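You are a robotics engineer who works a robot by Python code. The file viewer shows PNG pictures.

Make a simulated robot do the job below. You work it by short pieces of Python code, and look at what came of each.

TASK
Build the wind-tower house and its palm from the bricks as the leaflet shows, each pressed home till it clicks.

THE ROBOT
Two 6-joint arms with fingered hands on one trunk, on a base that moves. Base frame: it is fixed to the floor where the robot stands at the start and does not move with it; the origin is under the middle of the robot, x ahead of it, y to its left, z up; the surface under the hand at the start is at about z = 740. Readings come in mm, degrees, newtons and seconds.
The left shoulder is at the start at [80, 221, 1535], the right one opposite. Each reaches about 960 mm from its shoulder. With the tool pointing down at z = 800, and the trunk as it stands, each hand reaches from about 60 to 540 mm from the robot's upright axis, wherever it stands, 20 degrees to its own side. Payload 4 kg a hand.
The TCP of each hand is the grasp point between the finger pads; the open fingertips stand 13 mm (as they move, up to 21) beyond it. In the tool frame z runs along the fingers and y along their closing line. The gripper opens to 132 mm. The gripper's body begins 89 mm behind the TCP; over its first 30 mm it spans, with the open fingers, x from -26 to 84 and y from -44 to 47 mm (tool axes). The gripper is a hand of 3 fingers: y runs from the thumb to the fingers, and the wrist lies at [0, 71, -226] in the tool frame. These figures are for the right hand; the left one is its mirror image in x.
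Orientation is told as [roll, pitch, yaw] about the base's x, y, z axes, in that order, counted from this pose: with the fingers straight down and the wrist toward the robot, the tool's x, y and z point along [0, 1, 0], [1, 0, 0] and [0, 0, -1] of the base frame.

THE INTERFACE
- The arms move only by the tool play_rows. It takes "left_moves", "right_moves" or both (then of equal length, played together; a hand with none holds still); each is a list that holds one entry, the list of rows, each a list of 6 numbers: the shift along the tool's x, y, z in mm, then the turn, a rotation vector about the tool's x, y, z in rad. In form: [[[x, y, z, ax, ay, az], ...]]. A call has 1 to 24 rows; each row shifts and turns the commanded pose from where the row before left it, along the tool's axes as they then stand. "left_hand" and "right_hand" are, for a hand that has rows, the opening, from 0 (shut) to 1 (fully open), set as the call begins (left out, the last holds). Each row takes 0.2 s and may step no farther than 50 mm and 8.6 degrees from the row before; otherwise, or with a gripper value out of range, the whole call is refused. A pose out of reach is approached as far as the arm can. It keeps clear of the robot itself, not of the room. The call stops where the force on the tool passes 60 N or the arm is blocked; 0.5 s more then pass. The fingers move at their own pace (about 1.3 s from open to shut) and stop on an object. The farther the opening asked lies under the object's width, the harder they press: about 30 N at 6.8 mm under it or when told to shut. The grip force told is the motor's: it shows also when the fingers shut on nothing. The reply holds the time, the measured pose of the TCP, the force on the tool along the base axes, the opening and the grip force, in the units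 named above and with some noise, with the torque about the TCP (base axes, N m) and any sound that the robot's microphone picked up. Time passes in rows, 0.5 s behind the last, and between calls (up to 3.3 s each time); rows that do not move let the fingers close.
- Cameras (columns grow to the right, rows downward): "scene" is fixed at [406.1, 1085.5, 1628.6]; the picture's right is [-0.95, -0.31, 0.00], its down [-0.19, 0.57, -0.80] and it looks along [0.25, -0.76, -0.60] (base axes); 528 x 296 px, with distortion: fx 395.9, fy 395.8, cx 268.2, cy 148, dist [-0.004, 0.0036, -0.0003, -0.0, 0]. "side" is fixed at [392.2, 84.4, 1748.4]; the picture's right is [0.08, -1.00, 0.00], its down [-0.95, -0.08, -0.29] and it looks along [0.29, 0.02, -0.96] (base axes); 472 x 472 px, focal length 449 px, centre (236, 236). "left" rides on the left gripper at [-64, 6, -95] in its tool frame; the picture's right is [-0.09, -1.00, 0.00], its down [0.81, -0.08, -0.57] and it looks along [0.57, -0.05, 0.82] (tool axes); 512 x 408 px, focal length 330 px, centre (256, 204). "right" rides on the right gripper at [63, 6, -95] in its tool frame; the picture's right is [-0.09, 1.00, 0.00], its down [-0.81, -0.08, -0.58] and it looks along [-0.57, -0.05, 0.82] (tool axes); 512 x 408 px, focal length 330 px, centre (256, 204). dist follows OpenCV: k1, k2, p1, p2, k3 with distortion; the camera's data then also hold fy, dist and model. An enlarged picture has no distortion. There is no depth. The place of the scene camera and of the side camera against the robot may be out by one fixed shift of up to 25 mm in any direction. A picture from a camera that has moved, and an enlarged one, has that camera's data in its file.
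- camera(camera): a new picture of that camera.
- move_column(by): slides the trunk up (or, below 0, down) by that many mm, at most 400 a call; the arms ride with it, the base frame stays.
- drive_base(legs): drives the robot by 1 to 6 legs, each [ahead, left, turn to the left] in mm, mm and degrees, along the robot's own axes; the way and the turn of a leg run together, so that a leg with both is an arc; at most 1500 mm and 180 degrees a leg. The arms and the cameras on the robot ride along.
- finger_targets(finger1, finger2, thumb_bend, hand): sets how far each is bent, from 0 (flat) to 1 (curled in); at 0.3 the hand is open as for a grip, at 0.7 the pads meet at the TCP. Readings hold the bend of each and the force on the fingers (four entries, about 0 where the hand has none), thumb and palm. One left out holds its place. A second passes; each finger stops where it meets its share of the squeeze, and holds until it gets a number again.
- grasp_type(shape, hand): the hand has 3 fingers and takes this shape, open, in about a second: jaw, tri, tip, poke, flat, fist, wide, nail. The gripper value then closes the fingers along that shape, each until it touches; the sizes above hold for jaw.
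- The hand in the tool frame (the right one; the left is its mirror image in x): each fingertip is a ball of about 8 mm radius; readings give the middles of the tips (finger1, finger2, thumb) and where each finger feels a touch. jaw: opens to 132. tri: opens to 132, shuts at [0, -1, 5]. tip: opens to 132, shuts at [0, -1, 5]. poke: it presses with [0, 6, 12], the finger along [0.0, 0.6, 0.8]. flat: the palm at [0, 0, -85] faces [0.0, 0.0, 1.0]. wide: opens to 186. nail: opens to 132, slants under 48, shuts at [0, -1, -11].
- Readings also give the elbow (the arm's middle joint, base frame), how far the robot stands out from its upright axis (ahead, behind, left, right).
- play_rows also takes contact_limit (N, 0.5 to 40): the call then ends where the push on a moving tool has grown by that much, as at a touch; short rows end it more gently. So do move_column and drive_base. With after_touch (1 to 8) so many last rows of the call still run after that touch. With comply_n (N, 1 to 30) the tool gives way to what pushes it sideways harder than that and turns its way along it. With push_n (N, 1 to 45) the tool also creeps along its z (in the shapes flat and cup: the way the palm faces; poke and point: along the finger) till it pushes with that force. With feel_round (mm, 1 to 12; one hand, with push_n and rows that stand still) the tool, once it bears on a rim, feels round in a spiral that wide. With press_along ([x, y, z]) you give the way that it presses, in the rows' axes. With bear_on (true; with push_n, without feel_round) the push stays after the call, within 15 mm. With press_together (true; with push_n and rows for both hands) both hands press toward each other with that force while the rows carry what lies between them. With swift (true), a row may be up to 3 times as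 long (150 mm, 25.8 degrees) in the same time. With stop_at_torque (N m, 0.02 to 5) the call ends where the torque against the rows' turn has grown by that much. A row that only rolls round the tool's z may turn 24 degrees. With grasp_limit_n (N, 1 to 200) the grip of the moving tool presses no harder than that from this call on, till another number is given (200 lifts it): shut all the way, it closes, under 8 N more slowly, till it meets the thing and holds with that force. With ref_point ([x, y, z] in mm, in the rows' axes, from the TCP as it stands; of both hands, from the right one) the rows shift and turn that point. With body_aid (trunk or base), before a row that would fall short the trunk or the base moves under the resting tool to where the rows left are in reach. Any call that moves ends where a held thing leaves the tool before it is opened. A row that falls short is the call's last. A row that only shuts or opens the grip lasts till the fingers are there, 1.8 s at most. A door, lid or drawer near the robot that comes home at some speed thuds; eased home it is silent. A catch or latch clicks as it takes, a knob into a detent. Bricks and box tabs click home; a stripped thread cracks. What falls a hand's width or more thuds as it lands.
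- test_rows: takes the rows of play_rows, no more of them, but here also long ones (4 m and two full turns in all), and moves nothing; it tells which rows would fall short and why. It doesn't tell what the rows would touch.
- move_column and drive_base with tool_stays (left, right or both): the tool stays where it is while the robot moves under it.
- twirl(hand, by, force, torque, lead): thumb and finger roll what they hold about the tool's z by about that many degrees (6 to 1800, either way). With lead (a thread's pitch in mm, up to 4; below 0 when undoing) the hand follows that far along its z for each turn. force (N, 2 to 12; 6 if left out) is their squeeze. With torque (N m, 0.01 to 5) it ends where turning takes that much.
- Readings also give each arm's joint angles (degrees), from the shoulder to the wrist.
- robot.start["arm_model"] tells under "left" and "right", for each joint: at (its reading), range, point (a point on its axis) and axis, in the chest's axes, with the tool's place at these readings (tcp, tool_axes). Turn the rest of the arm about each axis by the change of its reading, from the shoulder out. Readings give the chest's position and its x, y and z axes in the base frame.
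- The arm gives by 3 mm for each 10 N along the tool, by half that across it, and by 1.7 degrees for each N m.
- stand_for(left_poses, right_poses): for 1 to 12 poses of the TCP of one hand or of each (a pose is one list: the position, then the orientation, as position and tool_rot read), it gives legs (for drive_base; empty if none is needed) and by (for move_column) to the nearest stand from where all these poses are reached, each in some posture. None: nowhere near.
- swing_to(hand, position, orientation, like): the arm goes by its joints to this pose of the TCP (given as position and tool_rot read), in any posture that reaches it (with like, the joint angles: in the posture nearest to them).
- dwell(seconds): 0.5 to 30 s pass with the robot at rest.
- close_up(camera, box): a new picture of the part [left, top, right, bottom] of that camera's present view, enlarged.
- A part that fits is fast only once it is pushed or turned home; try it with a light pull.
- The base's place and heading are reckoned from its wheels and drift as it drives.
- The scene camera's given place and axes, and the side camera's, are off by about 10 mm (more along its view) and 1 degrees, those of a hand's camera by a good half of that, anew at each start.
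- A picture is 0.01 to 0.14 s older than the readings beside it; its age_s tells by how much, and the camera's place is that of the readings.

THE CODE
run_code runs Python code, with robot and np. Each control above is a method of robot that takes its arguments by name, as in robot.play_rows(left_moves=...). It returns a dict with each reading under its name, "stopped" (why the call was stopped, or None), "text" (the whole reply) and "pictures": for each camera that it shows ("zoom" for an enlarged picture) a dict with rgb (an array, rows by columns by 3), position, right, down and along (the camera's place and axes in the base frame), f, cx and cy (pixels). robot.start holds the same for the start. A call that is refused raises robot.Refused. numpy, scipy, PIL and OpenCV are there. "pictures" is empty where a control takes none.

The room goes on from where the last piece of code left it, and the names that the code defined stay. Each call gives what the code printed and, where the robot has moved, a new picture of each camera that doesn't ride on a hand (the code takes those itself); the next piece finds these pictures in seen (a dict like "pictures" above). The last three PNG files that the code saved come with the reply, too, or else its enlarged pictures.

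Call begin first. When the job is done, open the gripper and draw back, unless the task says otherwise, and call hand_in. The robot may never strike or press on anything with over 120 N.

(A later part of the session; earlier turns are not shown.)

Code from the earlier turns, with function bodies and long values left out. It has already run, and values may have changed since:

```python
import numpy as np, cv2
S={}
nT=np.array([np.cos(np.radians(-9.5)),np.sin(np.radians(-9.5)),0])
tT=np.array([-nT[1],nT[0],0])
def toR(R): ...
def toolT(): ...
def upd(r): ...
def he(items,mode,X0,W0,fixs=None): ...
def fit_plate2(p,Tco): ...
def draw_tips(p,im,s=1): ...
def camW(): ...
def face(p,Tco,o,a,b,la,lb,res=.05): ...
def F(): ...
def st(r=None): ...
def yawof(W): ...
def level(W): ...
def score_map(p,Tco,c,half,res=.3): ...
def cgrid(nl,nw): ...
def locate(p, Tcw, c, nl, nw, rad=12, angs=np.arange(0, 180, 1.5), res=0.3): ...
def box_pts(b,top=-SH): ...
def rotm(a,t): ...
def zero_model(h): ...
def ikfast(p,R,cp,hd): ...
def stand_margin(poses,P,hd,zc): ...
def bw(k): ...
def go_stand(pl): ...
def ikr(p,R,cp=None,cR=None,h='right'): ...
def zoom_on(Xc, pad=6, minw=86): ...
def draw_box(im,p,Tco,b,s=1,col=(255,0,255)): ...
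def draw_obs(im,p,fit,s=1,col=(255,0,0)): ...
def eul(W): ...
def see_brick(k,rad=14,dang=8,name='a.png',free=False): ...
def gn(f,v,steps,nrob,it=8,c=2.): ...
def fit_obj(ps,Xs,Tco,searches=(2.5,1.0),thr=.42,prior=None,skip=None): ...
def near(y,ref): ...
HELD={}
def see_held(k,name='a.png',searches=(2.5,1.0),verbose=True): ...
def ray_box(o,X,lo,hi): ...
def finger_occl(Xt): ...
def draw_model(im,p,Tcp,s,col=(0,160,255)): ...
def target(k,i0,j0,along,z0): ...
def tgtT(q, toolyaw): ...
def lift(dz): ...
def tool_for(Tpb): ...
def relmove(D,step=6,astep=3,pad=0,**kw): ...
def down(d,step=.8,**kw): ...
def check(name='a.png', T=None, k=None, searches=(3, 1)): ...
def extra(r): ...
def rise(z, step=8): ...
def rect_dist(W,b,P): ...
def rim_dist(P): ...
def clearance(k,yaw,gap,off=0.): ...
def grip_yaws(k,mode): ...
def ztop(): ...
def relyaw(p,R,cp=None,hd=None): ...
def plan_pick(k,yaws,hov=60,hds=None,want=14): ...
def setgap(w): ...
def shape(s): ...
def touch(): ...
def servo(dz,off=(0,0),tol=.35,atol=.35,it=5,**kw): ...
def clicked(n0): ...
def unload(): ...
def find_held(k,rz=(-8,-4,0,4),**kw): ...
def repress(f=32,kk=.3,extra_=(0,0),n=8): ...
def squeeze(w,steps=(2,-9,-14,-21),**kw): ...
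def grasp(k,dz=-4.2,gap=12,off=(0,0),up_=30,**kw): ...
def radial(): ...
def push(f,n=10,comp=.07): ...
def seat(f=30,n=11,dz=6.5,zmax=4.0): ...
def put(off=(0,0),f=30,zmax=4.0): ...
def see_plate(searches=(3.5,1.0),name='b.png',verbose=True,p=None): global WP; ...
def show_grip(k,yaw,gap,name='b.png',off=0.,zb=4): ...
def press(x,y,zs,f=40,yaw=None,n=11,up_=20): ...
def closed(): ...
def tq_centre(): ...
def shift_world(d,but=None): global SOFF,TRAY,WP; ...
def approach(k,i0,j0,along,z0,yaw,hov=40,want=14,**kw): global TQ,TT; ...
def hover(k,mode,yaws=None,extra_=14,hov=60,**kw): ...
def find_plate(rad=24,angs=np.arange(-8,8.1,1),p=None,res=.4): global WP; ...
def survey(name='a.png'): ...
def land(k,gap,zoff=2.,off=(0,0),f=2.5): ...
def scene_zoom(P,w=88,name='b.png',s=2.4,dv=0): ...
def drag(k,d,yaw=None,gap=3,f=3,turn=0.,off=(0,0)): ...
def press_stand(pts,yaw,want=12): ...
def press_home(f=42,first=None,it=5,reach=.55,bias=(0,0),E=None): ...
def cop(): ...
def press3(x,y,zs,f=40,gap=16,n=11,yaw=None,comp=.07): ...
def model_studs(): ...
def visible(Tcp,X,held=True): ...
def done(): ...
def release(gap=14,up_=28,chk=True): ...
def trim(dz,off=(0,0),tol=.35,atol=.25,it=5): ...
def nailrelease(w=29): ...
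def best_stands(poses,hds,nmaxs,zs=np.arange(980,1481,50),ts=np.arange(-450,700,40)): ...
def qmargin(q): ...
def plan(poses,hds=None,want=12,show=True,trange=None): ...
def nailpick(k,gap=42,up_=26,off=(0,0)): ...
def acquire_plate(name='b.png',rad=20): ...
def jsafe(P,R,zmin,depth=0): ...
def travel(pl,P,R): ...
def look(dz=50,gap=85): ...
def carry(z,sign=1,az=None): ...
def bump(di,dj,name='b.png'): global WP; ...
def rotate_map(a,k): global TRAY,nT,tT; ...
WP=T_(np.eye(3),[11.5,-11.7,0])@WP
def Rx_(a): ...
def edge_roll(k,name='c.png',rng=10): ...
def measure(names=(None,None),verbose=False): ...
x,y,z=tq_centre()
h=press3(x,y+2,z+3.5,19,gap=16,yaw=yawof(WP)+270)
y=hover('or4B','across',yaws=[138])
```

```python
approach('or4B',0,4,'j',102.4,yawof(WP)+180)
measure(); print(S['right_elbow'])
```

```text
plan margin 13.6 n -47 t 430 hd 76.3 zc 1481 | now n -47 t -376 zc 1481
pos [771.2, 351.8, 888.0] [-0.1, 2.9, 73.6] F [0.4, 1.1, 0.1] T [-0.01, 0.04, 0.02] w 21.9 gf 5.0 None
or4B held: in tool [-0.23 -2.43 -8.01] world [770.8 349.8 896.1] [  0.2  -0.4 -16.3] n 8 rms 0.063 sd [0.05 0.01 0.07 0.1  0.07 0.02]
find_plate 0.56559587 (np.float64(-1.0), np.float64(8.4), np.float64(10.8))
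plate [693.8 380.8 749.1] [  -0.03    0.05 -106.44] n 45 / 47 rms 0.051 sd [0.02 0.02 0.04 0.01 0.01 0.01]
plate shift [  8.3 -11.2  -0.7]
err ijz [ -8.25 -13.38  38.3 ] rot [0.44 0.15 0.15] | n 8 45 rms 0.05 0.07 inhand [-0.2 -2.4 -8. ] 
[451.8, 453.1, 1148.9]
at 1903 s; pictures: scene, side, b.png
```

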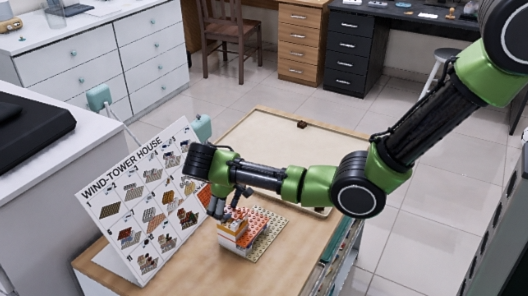

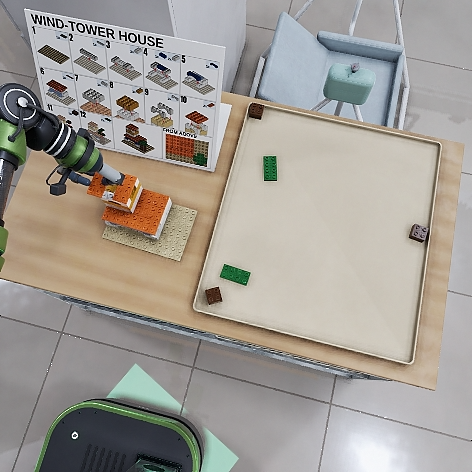

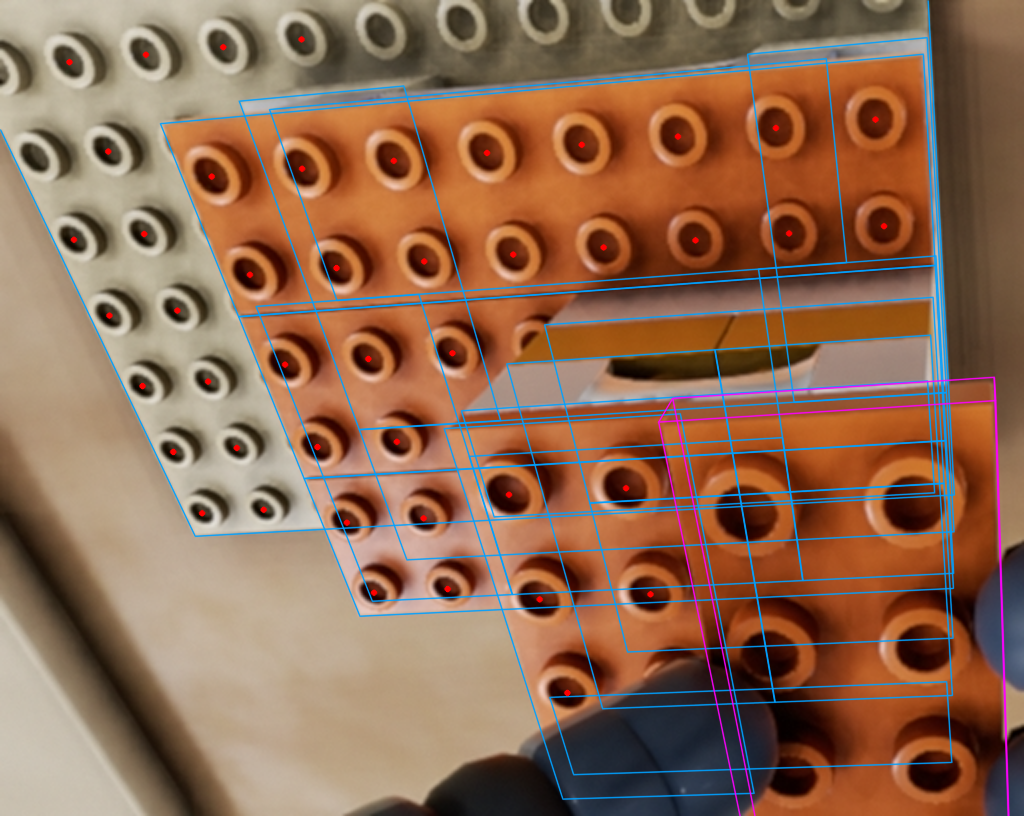

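```python
servo(28,off=(-.5,0),tol=1.2,it=2); servo(12.5,off=(-.45,0),tol=.4,atol=.25,it=7)
r=down(6,step=.7,contact_limit=1.5); st(r); Tpb,E,a=measure((None,'b.png'))
```

```text
err ijz [ -8.25 -13.36  38.26] rot [0.46 0.08 0.14] | n 8 45 rms 0.07 0.07 inhand [-0.2 -2.4 -8. ] 
err ijz [-0.6   0.09 28.25] rot [-0.11 -0.22  0.15] | n 8 37 rms 0.06 0.05 inhand [-0.3 -2.4 -8. ] 
err ijz [-0.6   0.1  28.24] rot [-0.11 -0.22  0.15] | n 8 37 rms 0.06 0.05 inhand [-0.3 -2.4 -8. ] 
err ijz [-1.04 -0.09 12.2 ] rot [0.2  0.02 0.17] | n 8 32 rms 0.07 0.05 inhand [-0.2 -2.4 -8. ] 
err ijz [ 0.14 -0.09 12.2 ] rot [-0.08  0.26 -0.25] | n 8 35 rms 0.07 0.06 inhand [-0.2 -2.4 -8. ] 
err ijz [-0.04  0.12 12.22] rot [-0.07  0.18 -0.19] | n 8 35 rms 0.06 0.06 inhand [-0.2 -2.4 -8. ] 
err ijz [-0.51  0.22 12.3 ] rot [ 0.13 -0.21  0.28] | n 8 35 rms 0.06 0.06 inhand [-0.2 -2.4 -8. ] 
err ijz [-1.4  -0.2  12.76] rot [-0.26 -3.1   0.01] | n 8 36 rms 0.05 0.06 inhand [-0.3 -1.1 -7.6] 
err ijz [-1.23 -0.3  12.92] rot [ 1.19  0.15 -0.18] | n 8 33 rms 0.03 0.06 inhand [-0.2 -0.4 -8. ] 
err ijz [-0.21  0.53 12.5 ] rot [ 0.44  2.33 -0.29] | n 8 34 rms 0.05 0.06 inhand [-0.2 -1.2 -7.7] 
pos [782.0, 339.4, 856.7] [1.5, 0.3, 73.5] F [-0.4, 0.5, -0.3] T [-0.02, 0.01, 0.0] w 19.9 gf 4.9 None
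err ijz [-0.1   0.45  5.44] rot [ 0.44  2.34 -0.29] | n 8 34 rms 0.09 0.06 inhand [-0.2 -1.2 -7.6]
at 1911 s; pictures: scene, side, b.png
```

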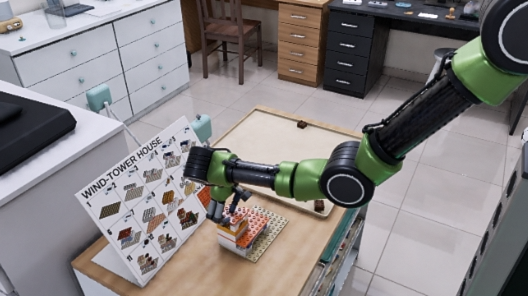

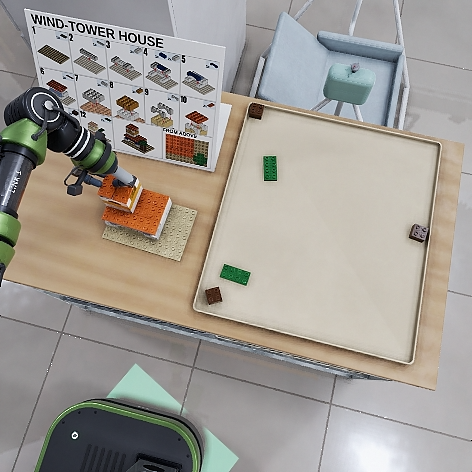

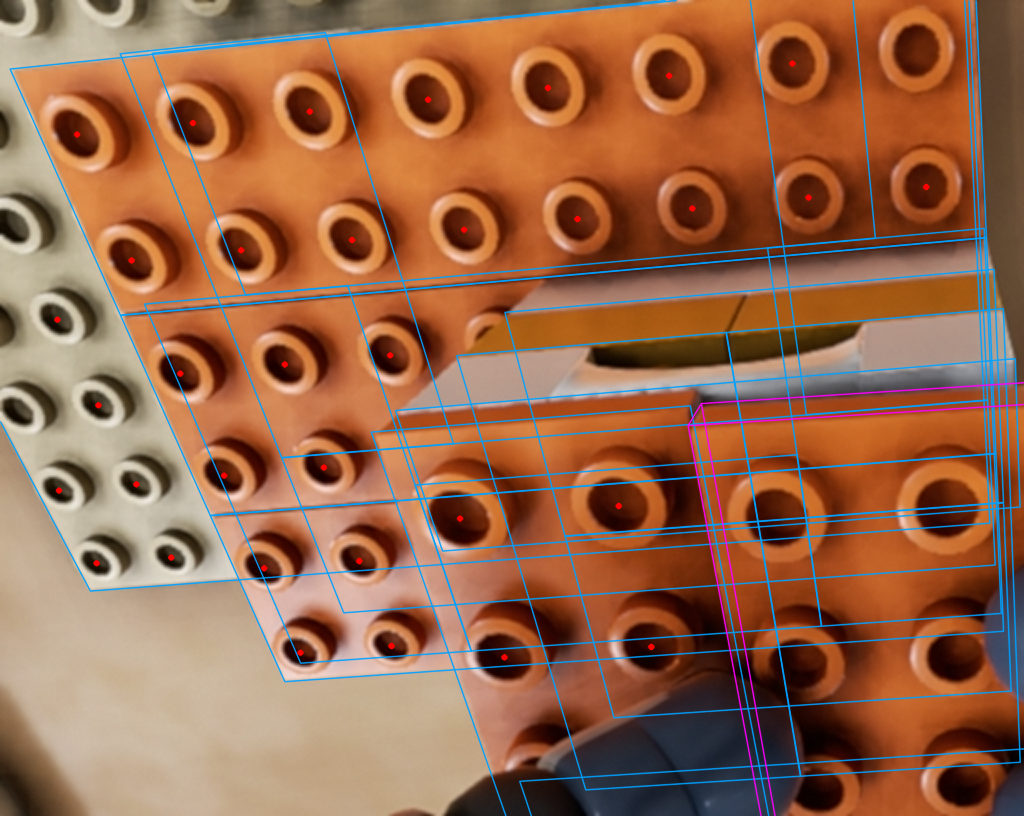

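```python
trim(5.3,(0.1,0),tol=.35,atol=.3,it=3)
r=down(3,step=.5,contact_limit=1.5); st(r); Tpb,E,a=measure((None,'b.png'))
```

```text
err ijz [-0.1   0.45  5.44] rot [ 0.45  2.34 -0.29] | n 8 34 rms 0.09 0.06 inhand [-0.2 -1.2 -7.6] 
err ijz [ 0.21 -0.12  5.41] rot [0.38 2.28 0.11] | n 8 35 rms 0.10 0.06 inhand [-0.2 -1.2 -7.6] 
pos [780.1, 338.4, 854.8] [1.5, 0.4, 74.0] F [-0.7, -0.7, 1.4] T [-0.05, 0.0, -0.03] w 19.9 gf 4.6 None
err ijz [ 0.29 -0.06  3.91] rot [0.44 2.21 0.06] | n 8 34 rms 0.06 0.08 inhand [-0.2 -1.2 -7.7]
at 1913 s; pictures: scene, side, b.png
```

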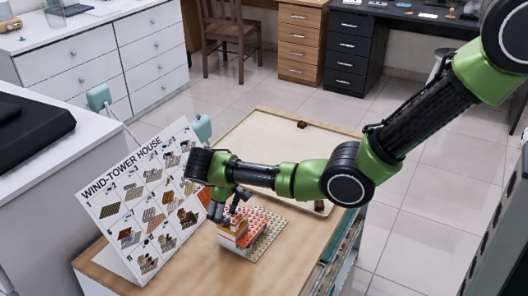

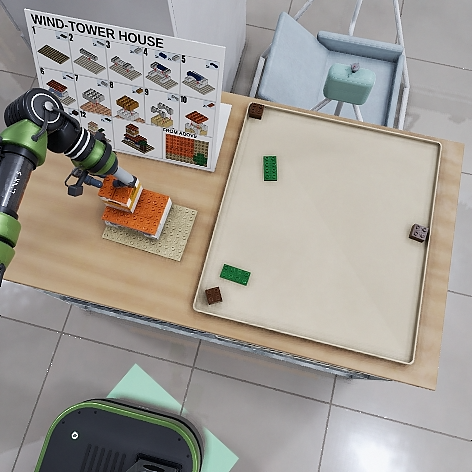

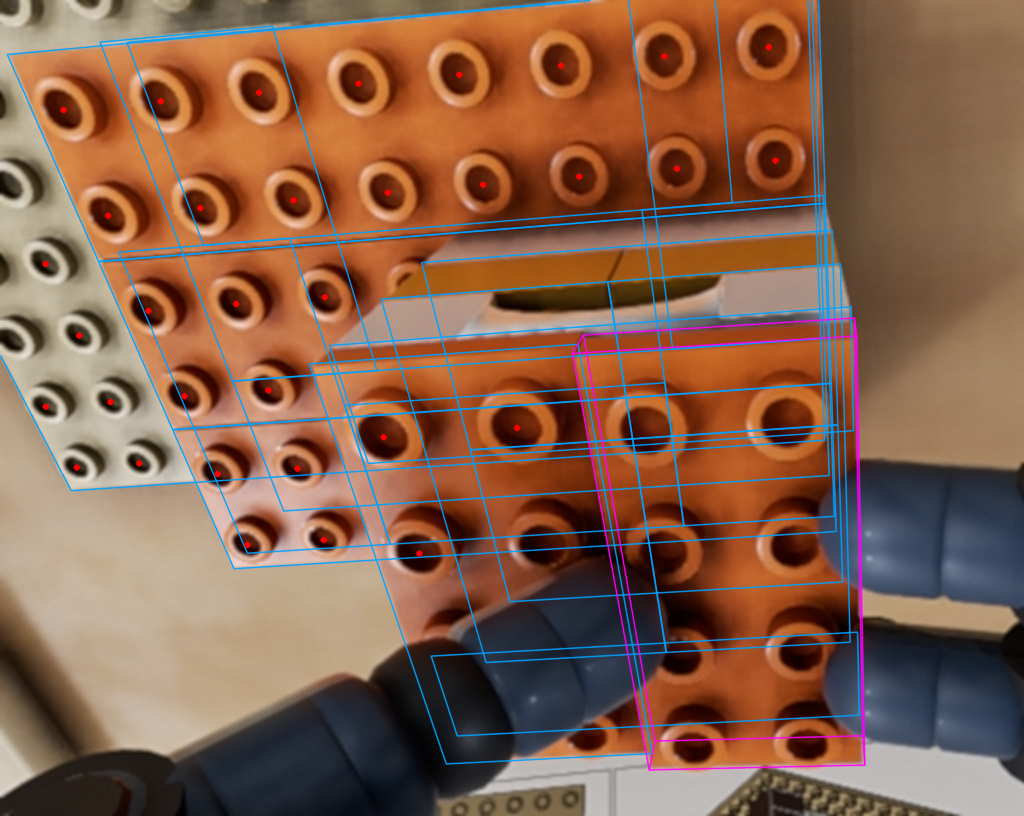

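```python
nailrelease(w=28)
```

```text
pos [779.4, 340.0, 855.9] [1.4, 0.5, 73.9] F [1.2, 1.0, 3.2] T [-0.08, 0.01, 0.01] w 28.3 gf 0.1 None
pos [780.9, 338.6, 861.0] [1.5, 0.4, 74.1] F [0.6, -0.1, 0.5] T [0.03, -0.01, 0.02] w 28.5 gf 0.1 None
CHECK or4B ijz [ 0.04 -0.03  3.89] rot [ 0.13  0.67 -0.02] | n 8 42 rms 0.04 0.06 plate [691.6 376.7 750.8] -106.69
at 1921 s; pictures: scene, side, a.png
```

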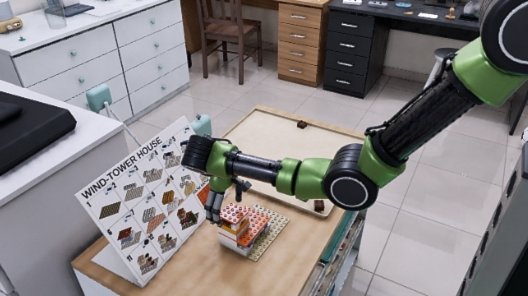

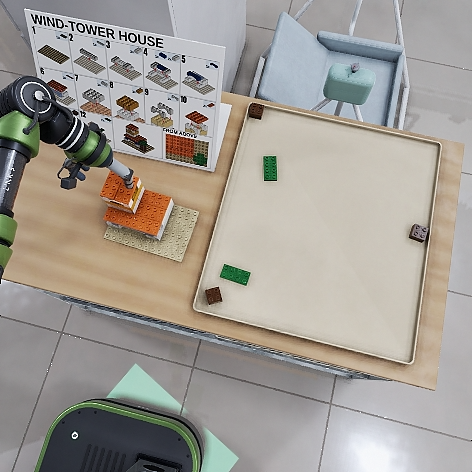

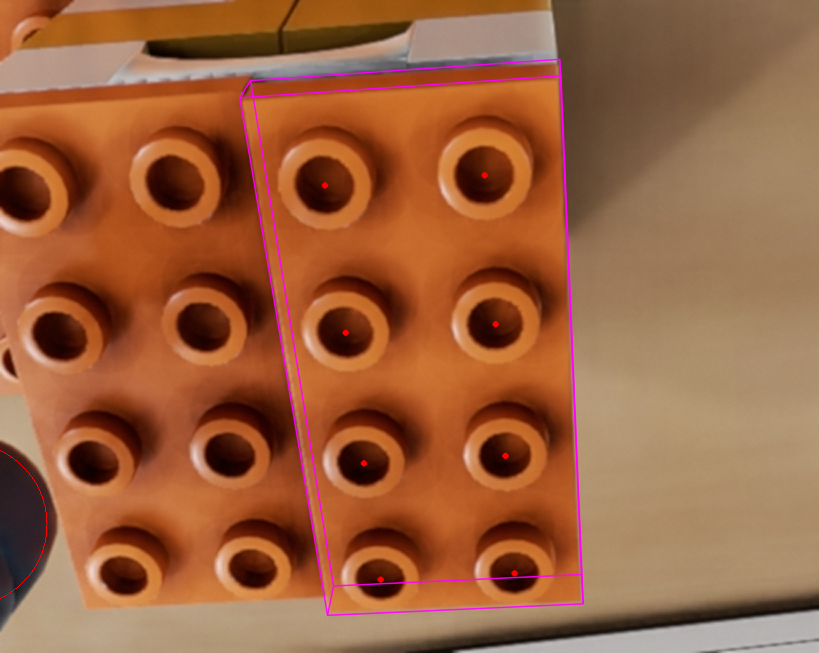

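```python
x,y,z=tq_centre(); yw=yawof(WP)+270
press_stand([(x,y,z)],yw); setgap(85); acquire_plate(name='b.png',rad=8)
```

```text
plan margin 12.3 n 13 t 270 hd 77.1 zc 1482 | now n -51 t 441 zc 1482
find_plate 0.656948 (np.float64(0.0), np.float64(3.2), np.float64(2.8000000000000003))
plate [693.6 373.1 750.1] [  -0.04   -0.16 -106.92] n 15 / 16 rms 0.042 sd [0.02 0.02 0.04 0.01 0.02 0.02]
plate shift [ 1.5 -3.8 -0.6]
find_plate 0.6854737 (np.float64(0.0), np.float64(-0.4), np.float64(0.0))
plate [693.6 373.1 750.1] [  -0.03   -0.16 -106.92] n 15 / 16 rms 0.031 sd [0.02 0.02 0.04 0.01 0.02 0.02]
plate shift [ 0. -0. -0.]
at 1933 s; pictures: scene, side, b.png
```

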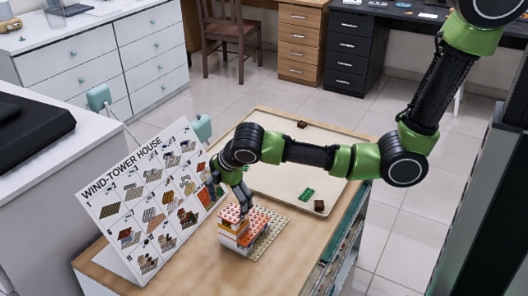

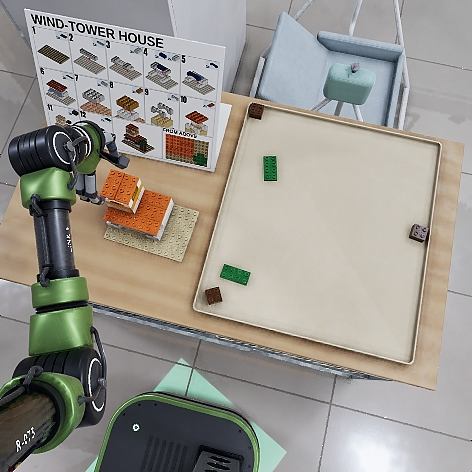

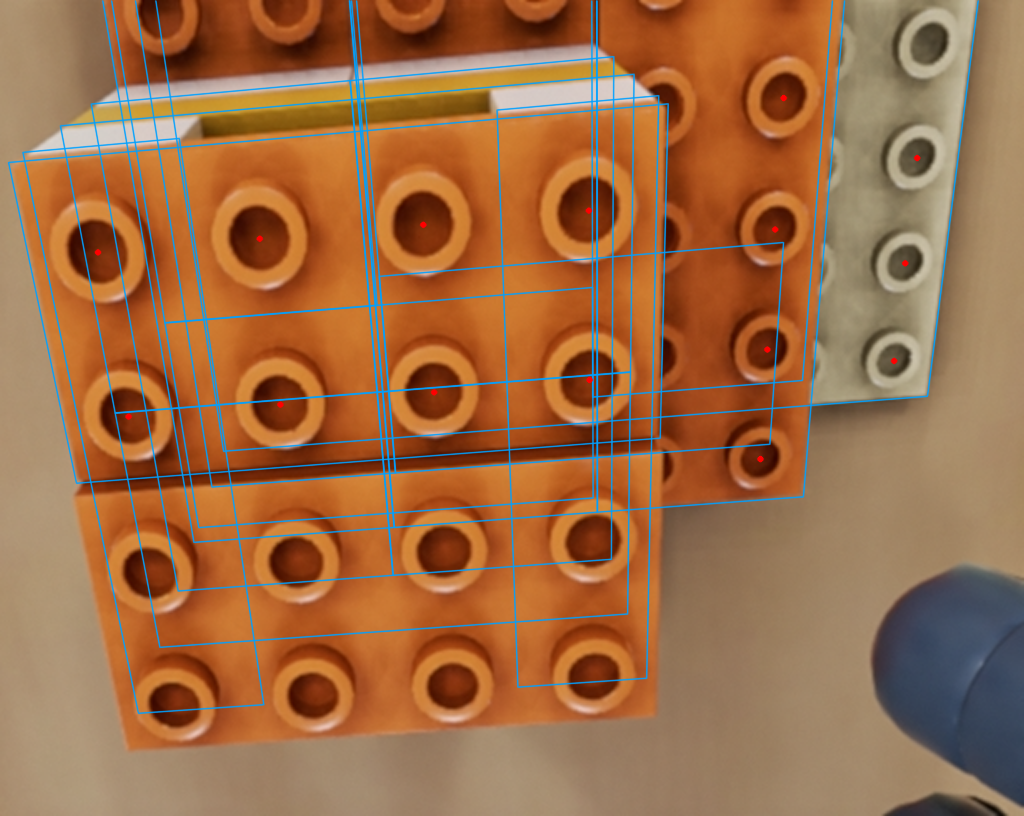

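```python
h=press3(x+.8,y+2,z+3.5,19,gap=16,yaw=yawof(WP)+270,comp=.12); print(h); look()
```

```text
>> heard: click
press 16.8 98 z 875.2 -> 870.1 F [-1.1, 1.6, 19.2] CoP ij [  1.2 -12.4] [[11.5, 14.0, 5.1], [-12.0, 13.8, 4.1], [0.0, -15.7, 3.4]] None
['heard: click']
find_plate 0.65370053 (np.float64(-1.0), np.float64(-0.4), np.float64(3.6))
CHECK or4B ijz [-0.04 -0.02 -0.03] rot [0.16 0.11 0.  ] | n 8 22 rms 0.01 0.04 plate [697.6 372.5 750.5] -107.9
at 1947 s; pictures: scene, side, a.png
```

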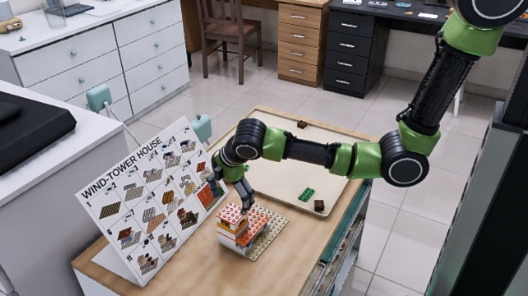

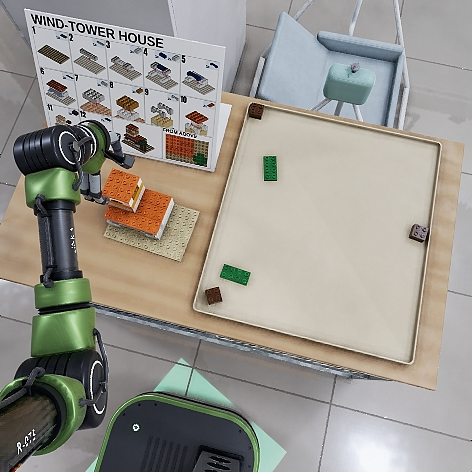

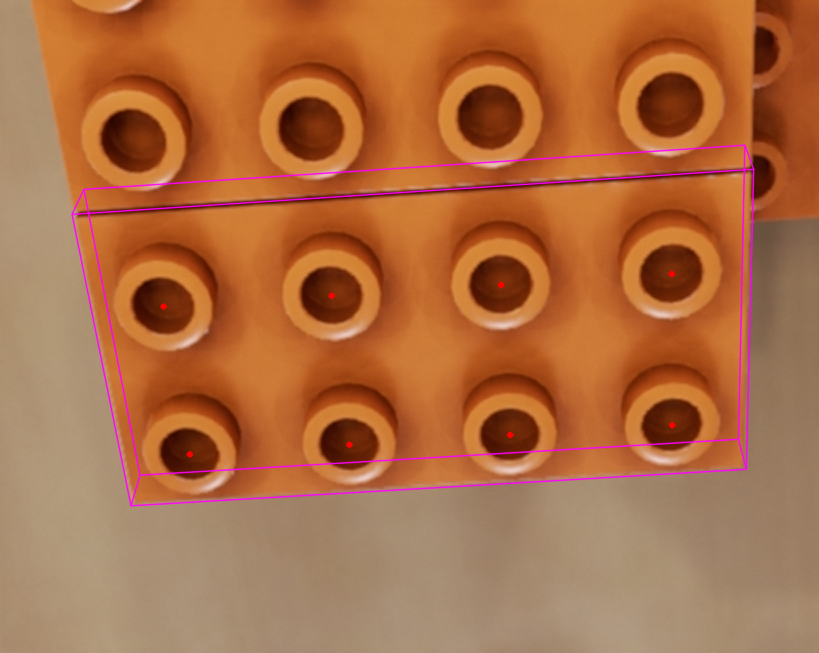

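```python
done()
y=hover('grB','across',yaws=[165])
drag('grB',(nT*75-tT*110)[:2],yaw=y,turn=0)
see_brick('grB',rad=34,dang=20)
```

```text
placed ['w8', 'w4', 'w6', 'w5', 'blue', 'w3', 'barch', 'or8C', 'or8B', 'or8A', 'w1', 'w2', 'yelA', 'yelB', 'archA', 'archB', 'or4A', 'or4B']
 yaw 165 margin 14.6 n -34 t -90 hd 77.1 zc 1481
pos [616.1, 59.7, 815.1] [-0.1, -0.2, 165.0] F [1.0, -0.3, 0.4] T [0.05, -0.01, 0.02] w 84.8 gf 0.1 
grB seen [608.9  62.4 755. ] [ 0.01  0.03 71.9 ] n 8 rms 0.024 score 0.73
drift [-7.8  1.1  0.1] SOFF [-15.7 -55.9   0. ]
pos [609.1, 63.6, 770.7] [-0.2, 0.2, 165.0] F [-0.4, -0.2, -0.1] T [-0.02, -0.01, -0.01] w 3.5 gf 0.0 stopped in row 9 (right hand): the force on the tool changed by as much as was asked; the commanded pose now lies on the row's line, as far along as the tool got
pos [641.9, -16.3, 767.7] [-0.2, 0.1, 165.0] F [-0.1, 1.1, 2.9] T [-0.02, 0.01, -0.01] w 2.8 gf 0.1 None
pos [658.1, -60.8, 767.9] [-0.2, 0.1, 165.0] F [-0.8, 1.2, 2.0] T [-0.03, 0.04, -0.02] w 3.4 gf 0.0 None
grB seen [646.5 -63.1 754.6] [-0.01  0.02 73.32] n 6 rms 0.015 score 0.55
grB seen [651.1 -47.7 754.6] [ 0.04  0.01 73.35] n 8 rms 0.030 score 0.68
at 1977 s; pictures: scene, side, a.png
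```

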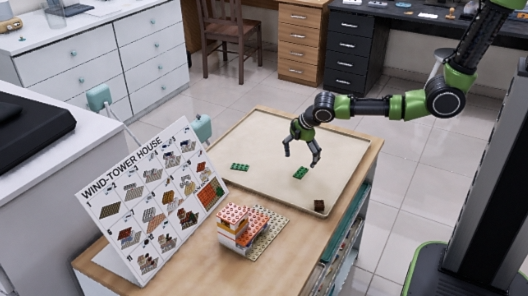

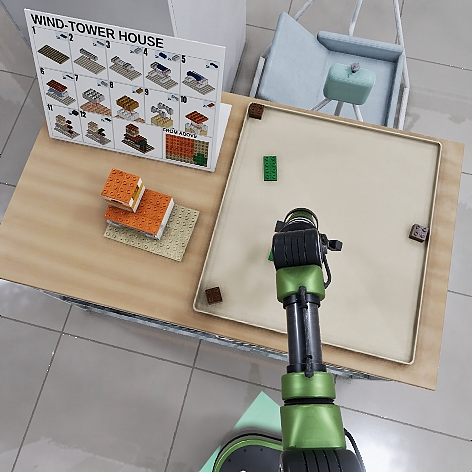

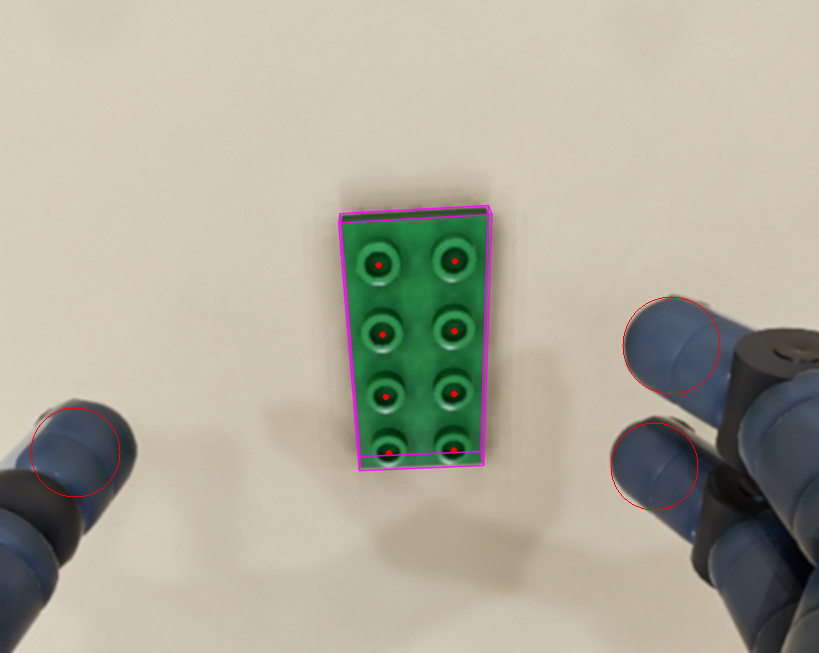

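```python
st()
y=hover('brownC','across',yaws=[106]); print(y,[(round(yy),clearance('brownC',yy,44)) for yy in (16,106,196,286)])
```

```text
pos [657.5, -60.5, 802.2] [-0.2, 0.2, 165.0] F [-0.3, 0.0, 0.5] T [0.01, 0.01, 0.01] w 84.6 gf 0.0 
 yaw 106 margin 15.8 n -37 t -85 hd 76.7 zc 1480
pos [557.1, 108.3, 828.9] [0.0, -0.3, 105.9] F [0.0, 0.3, -0.3] T [-0.04, 0.0, -0.01] w 84.7 gf 0.1 
brownC seen [560.6 109.8 768.6] [-0.01 -0.01 15.16] n 4 rms 0.009 score 0.70
drift [3.  2.6 0.9] SOFF [-12.7 -53.3   0. ]
106 [(16, (0.8255781750970783, 'rim')), (106, (-7.148184190623578, 'rim')), (196, (-3.8729338862508342, 'rim')), (286, (-1.7478510069232227, 'rim'))]
at 1988 s; pictures: scene, side, a.png
```

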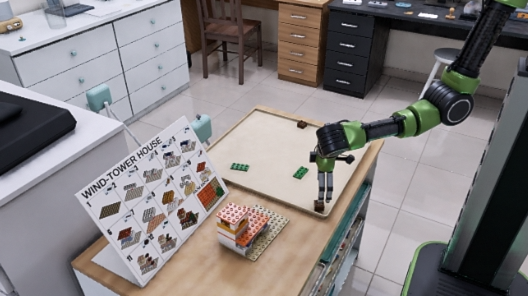

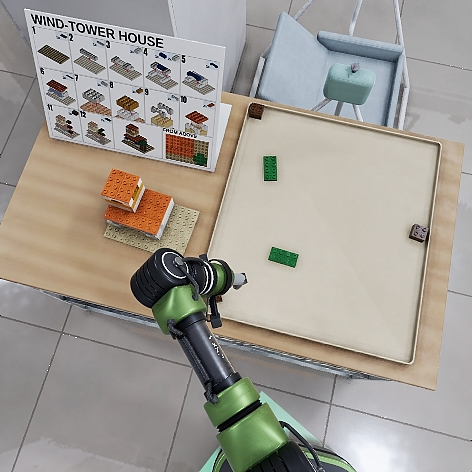

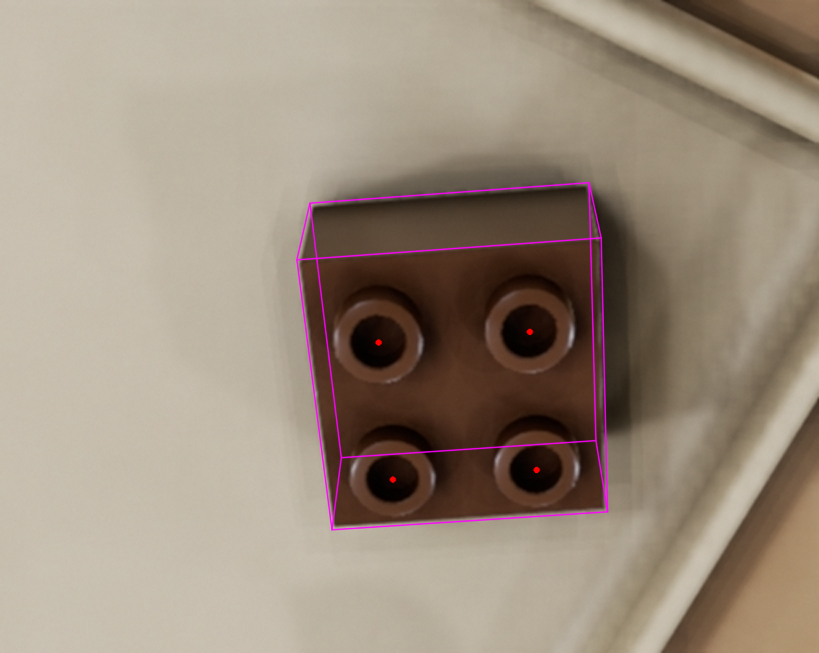

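```python
drag('brownC',(nT*45-tT*60)[:2],yaw=y,turn=0)
see_brick('brownC',rad=26,dang=25)
print([(round(yy),clearance('brownC',yy,44)) for yy in yawof(bw('brownC'))+np.array([0,90,180,270])])
```

```text
pos [561.1, 108.8, 783.8] [0.1, 0.3, 105.8] F [0.3, 0.3, -0.1] T [0.02, 0.0, 0.04] w 3.7 gf 0.1 stopped in row 9 (right hand): the force on the tool changed by as much as was asked; the commanded pose now lies on the row's line, as far along as the tool got
pos [593.0, 40.2, 780.2] [0.1, 0.2, 105.8] F [0.0, 0.4, 1.8] T [0.02, 0.05, 0.0] w 3.5 gf 0.1 None
brownC seen [588.1  50.1 768.9] [-0.   -0.   15.72] n 4 rms 0.006 score 0.70
brownC seen [588.2  50.1 768.7] [-0.02  0.01 15.71] n 4 rms 0.026 score 0.63
[(16, (39.45589075620265, 'rim')), (106, (42.337006645094434, 'rim')), (196, (34.1502993376527, 'rim')), (286, (43.771165757377105, 'grB'))]
at 2002 s; pictures: scene, side, a.png
```

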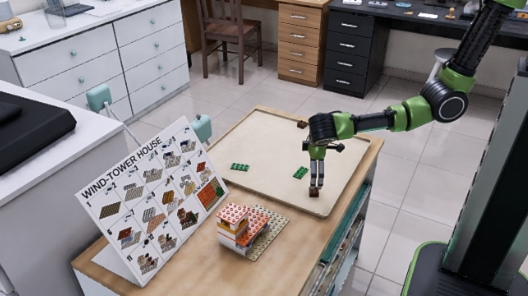

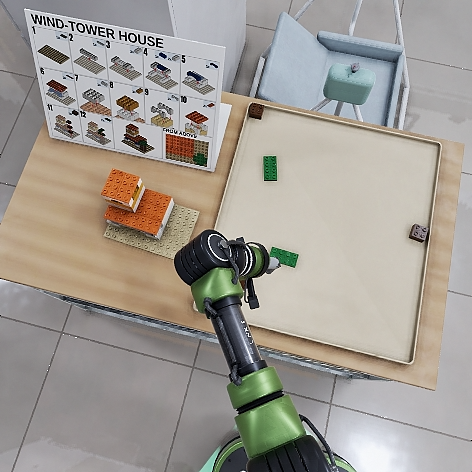

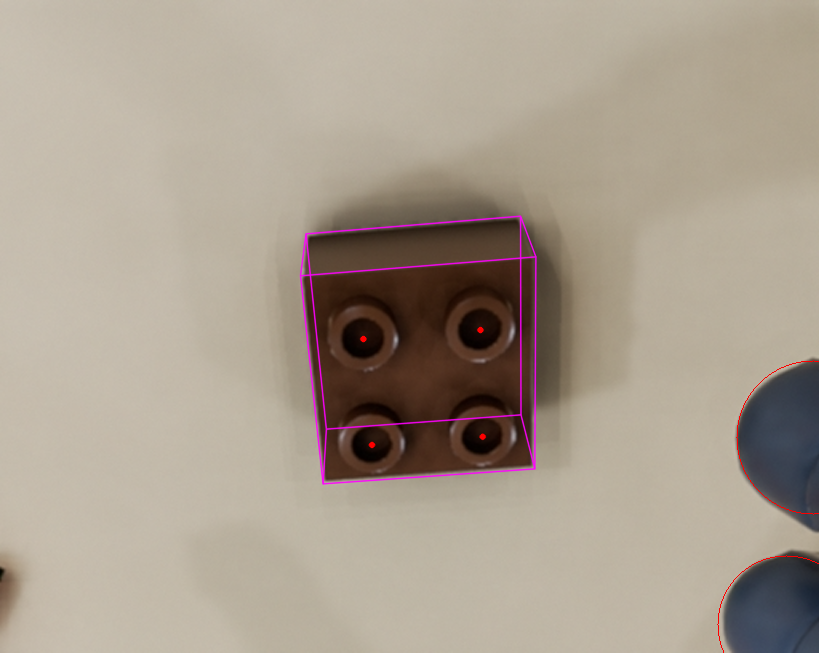

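```python
HELD.update(mode='across',w=32,yaw=106)
grasp('brownC',dz=-3.8,gap=12,steps=(2,-7,-12,-18))
approach('brownC',9,1,'i',0.,yawof(WP)+270,hov=45)
measure(); print(S['right_elbow'])
```

```text
brownC seen [587.8  49.6 768.1] [-0.01 -0.14 15.72] n 4 rms 0.065 score 0.72
brownC seen [588.   49.5 767.7] [ 0.02 -0.11 15.92] n 4 rms 0.045 score 0.71
brownC seen [586.8  50.7 766.5] [ 0.08 -0.07 15.76] n 4 rms 0.038 score 0.69
before closing [-0.1 -0.  -3.6]
  ask 34 w 34.8 gf 0.1 Fz 0.1 [[11.7, 24.3, 4.5], [-12.1, 24.5, 5.0], [-0.5, -25.2, 3.6]]
  ask 25 w 29.4 gf 20.9 Fz 0.8 [[12.1, 21.7, 5.2], [-12.3, 21.9, 4.6], [-0.3, -21.9, 3.0]]
  ask 20 w 29.6 gf 29.5 Fz -0.1 [[12.1, 21.7, 5.2], [-12.3, 21.9, 4.6], [-0.3, -20.4, 2.2]]
  ask 14 w 29.6 gf 30.2 Fz -0.3 [[12.1, 21.7, 5.2], [-12.3, 21.9, 4.6], [-0.3, -20.4, 2.2]]
brownC held: in tool [-0.36  1.6  -4.98] world [586.5  52.2 767.7] [-2.5  -0.43 16.24] n 4 rms 0.033 sd [0.07 0.01 0.1  0.13 0.13 0.06]
pos [587.4, 50.1, 794.2] [-0.3, -0.3, 105.9] F [-0.4, -0.6, -0.4] T [-0.01, -0.02, 0.01] w 29.6 gf 30.5 None
brownC held: in tool [-0.43  1.61 -4.91] world [587.4  51.7 799.1] [-2.6  -0.43 16.22] n 4 rms 0.043 sd [0.07 0.01 0.1  0.14 0.13 0.06]
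plan margin 17.6 n -37 t -85 hd 76.7 zc 1430 | now n -37 t -85 zc 1480
pos [673.8, 211.4, 811.9] [0.2, -2.9, 162.3] F [-0.5, -0.1, 0.5] T [0.01, -0.02, 0.0] w 29.2 gf 29.7 None
brownC held: in tool [-0.48  0.44 -4.82] world [673.8 211.9 816.7] [ 1.73 -0.1  72.68] n 4 rms 0.038 sd [0.07 0.01 0.1  0.14 0.13 0.06]
find_plate 0.57873976 (np.float64(0.0), np.float64(5.2), np.float64(6.800000000000001))
plate [697.4 368.9 750.8] [  -0.13    0.03 -107.87] n 50 / 53 rms 0.094 sd [0.01 0.02 0.02 0.02 0.01 0.01]
plate shift [ 4.6 -7.3  0.3]
err ijz [-3.42 -6.42 46.84] rot [-1.62  0.07  0.56] | n 4 49 rms 0.04 0.08 inhand [-0.5  0.4 -4.8] 
[333.6, 45.8, 1103.0]
at 2023 s; pictures: scene, side, a.png, b.png
```

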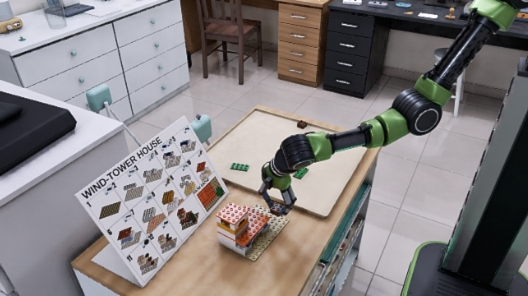

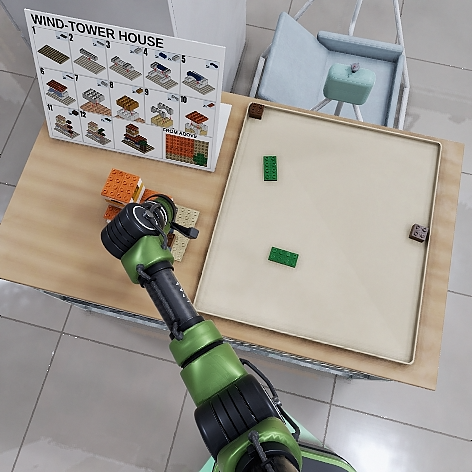

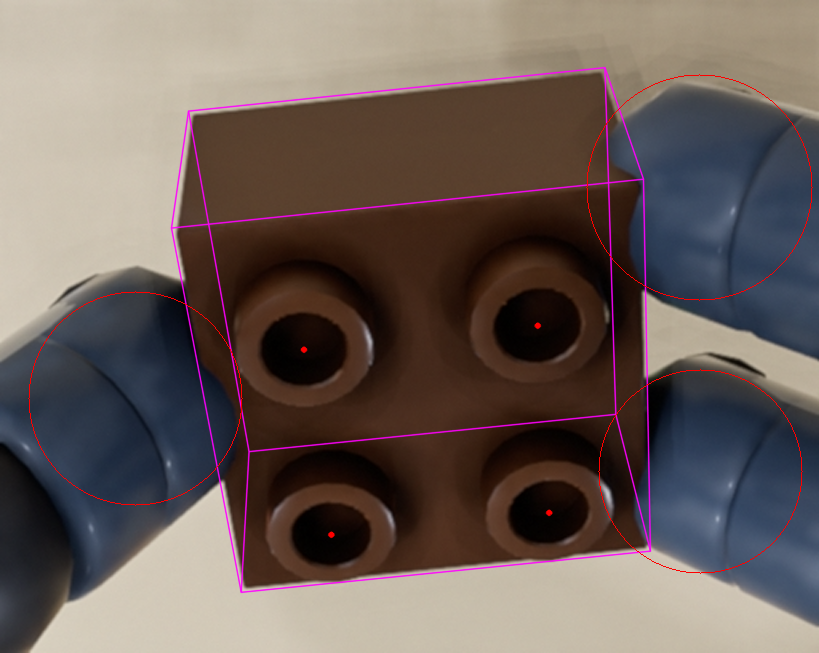

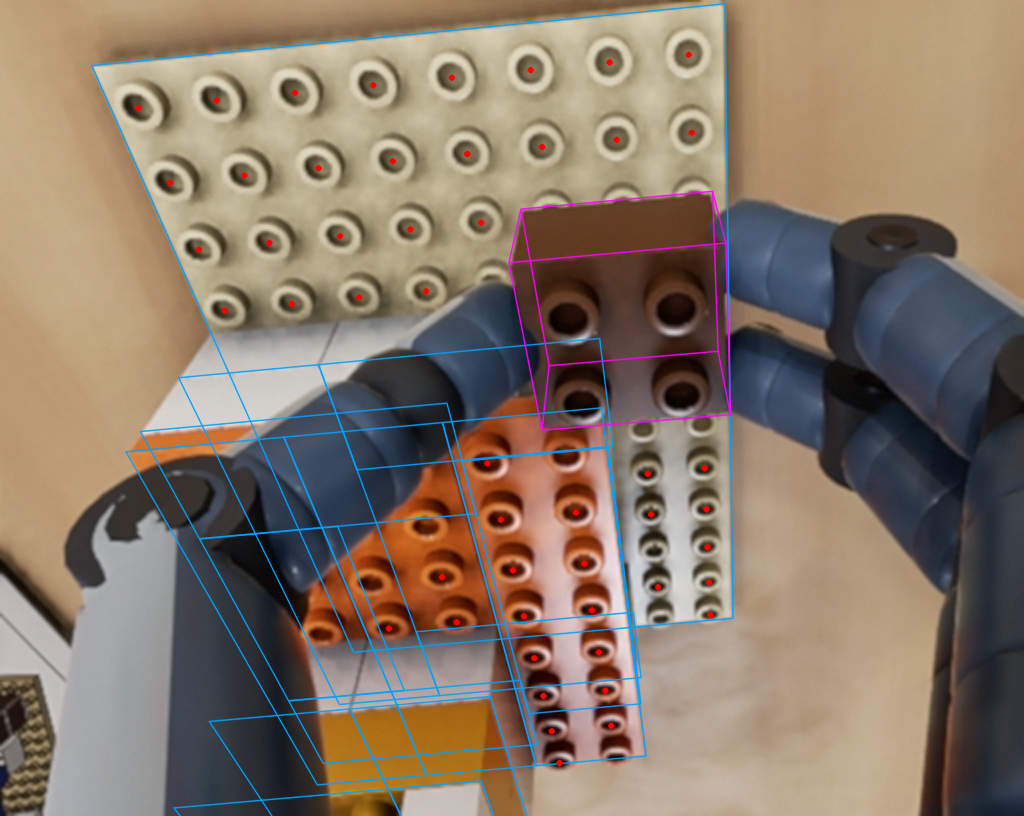

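```python
servo(32,tol=1.5,it=2)
ok=put(f=18)
```

```text
err ijz [-3.4  -6.42 46.83] rot [-1.62  0.08  0.56] | n 4 50 rms 0.04 0.09 inhand [-0.5  0.4 -4.8] 
err ijz [-0.45  0.65 32.64] rot [-0.17 -0.04  0.15] | n 4 54 rms 0.03 0.12 inhand [-0.5  0.4 -4.8] 
err ijz [-0.45  0.66 32.61] rot [-0.17 -0.04  0.15] | n 4 56 rms 0.03 0.13 inhand [-0.5  0.4 -4.8] 
err ijz [-0.96 -0.1  13.78] rot [ 0.13  0.07 -0.22] | n 4 49 rms 0.05 0.12 inhand [-0.4  0.4 -4.9] 
err ijz [-0.94 -0.09 13.8 ] rot [ 0.12  0.07 -0.21] | n 4 48 rms 0.05 0.11 inhand [-0.4  0.4 -4.9] 
err ijz [ 0.37 -0.19  7.08] rot [ 0.2   0.12 -0.2 ] | n 4 44 rms 0.04 0.12 inhand [-0.4  0.4 -4.9] 
err ijz [-0.34  0.1   2.9 ] rot [-0.16 -0.14 -0.17] | n 4 44 rms 0.02 0.12 inhand [-0.4  0.2 -5. ] 
pos [677.8, 207.0, 764.5] [0.2, -0.8, 161.5] F [-1.4, -1.3, 18.2] T [-0.07, -0.15, -0.03] w 29.8 gf 30.2 None
err ijz [-0.29  0.05  0.54] rot [-0.24 -0.16 -0.18] | n 4 43 rms 0.04 0.10 inhand [-0.3  0.2 -5.7] 
NO CLICK
at 2031 s; pictures: scene, side, b.png
```

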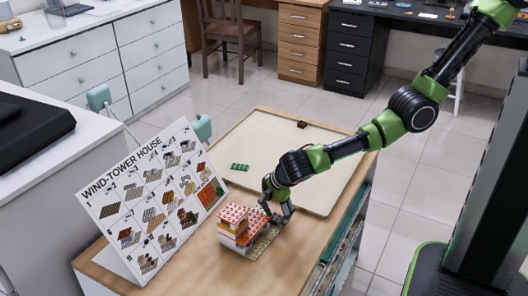

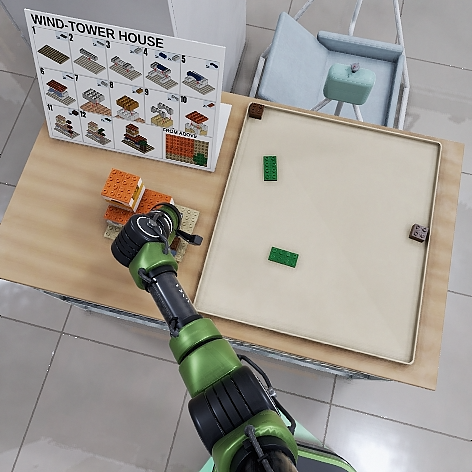

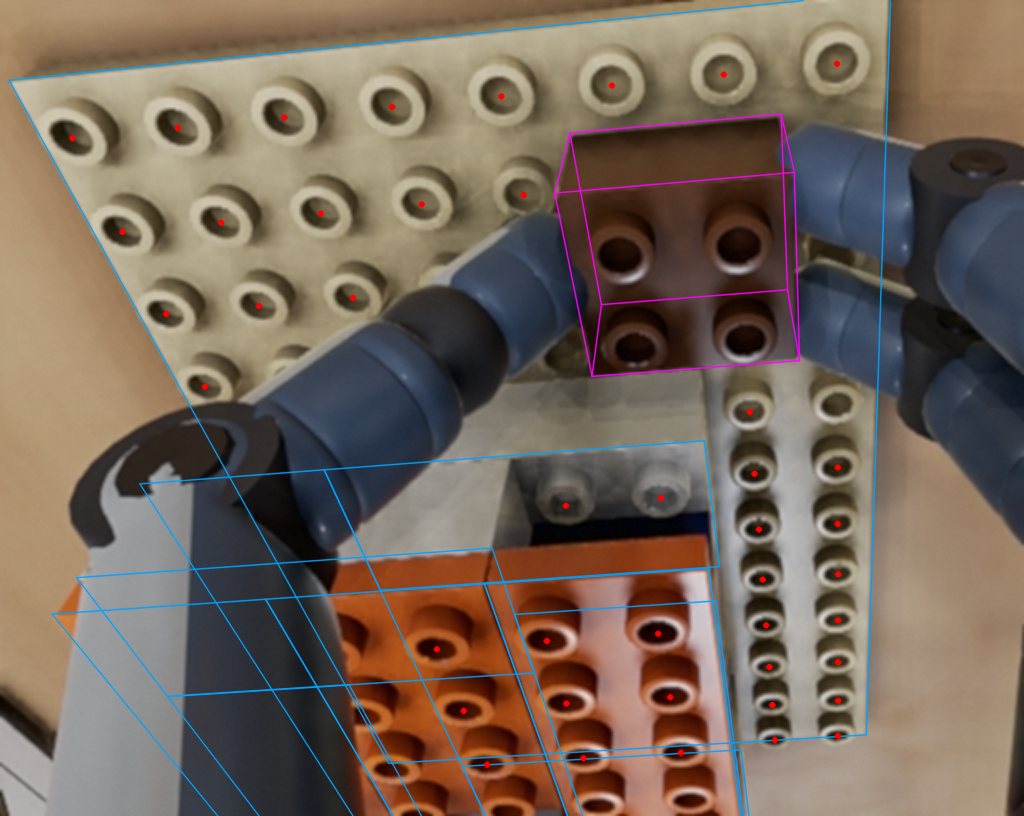

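```python
release(gap=12,up_=28)
x,y,z=tq_centre()
h=press3(x,y+1,z,22,gap=4,yaw=yawof(WP)+270,comp=.1); print(h); look()
```

```text
CHECK brownC ijz [-0.23  0.07  0.65] rot [-0.14 -0.42 -0.15] | n 4 63 rms 0.02 0.13 plate [696.6 367.3 749.4] -107.91
  >> heard: click
press 160 33 z 785.1 -> 777.3 F [-2.9, -3.3, 19.2] CoP ij [-1.3 -3.7] [[11.7, 4.5, 2.0], [-12.3, 4.5, 1.4], [0.1, -7.2, 1.0]] None
['heard: click']
find_plate 0.5335082 (np.float64(-2.0), np.float64(0.4), np.float64(-4.4))
CHECK brownC ijz [0.12 0.09 0.17] rot [-0.11 -0.27 -0.05] | n 4 70 rms 0.01 0.10 plate [695.7 369.3 751.3] -109.8
at 2052 s; pictures: scene, side, a.png
```

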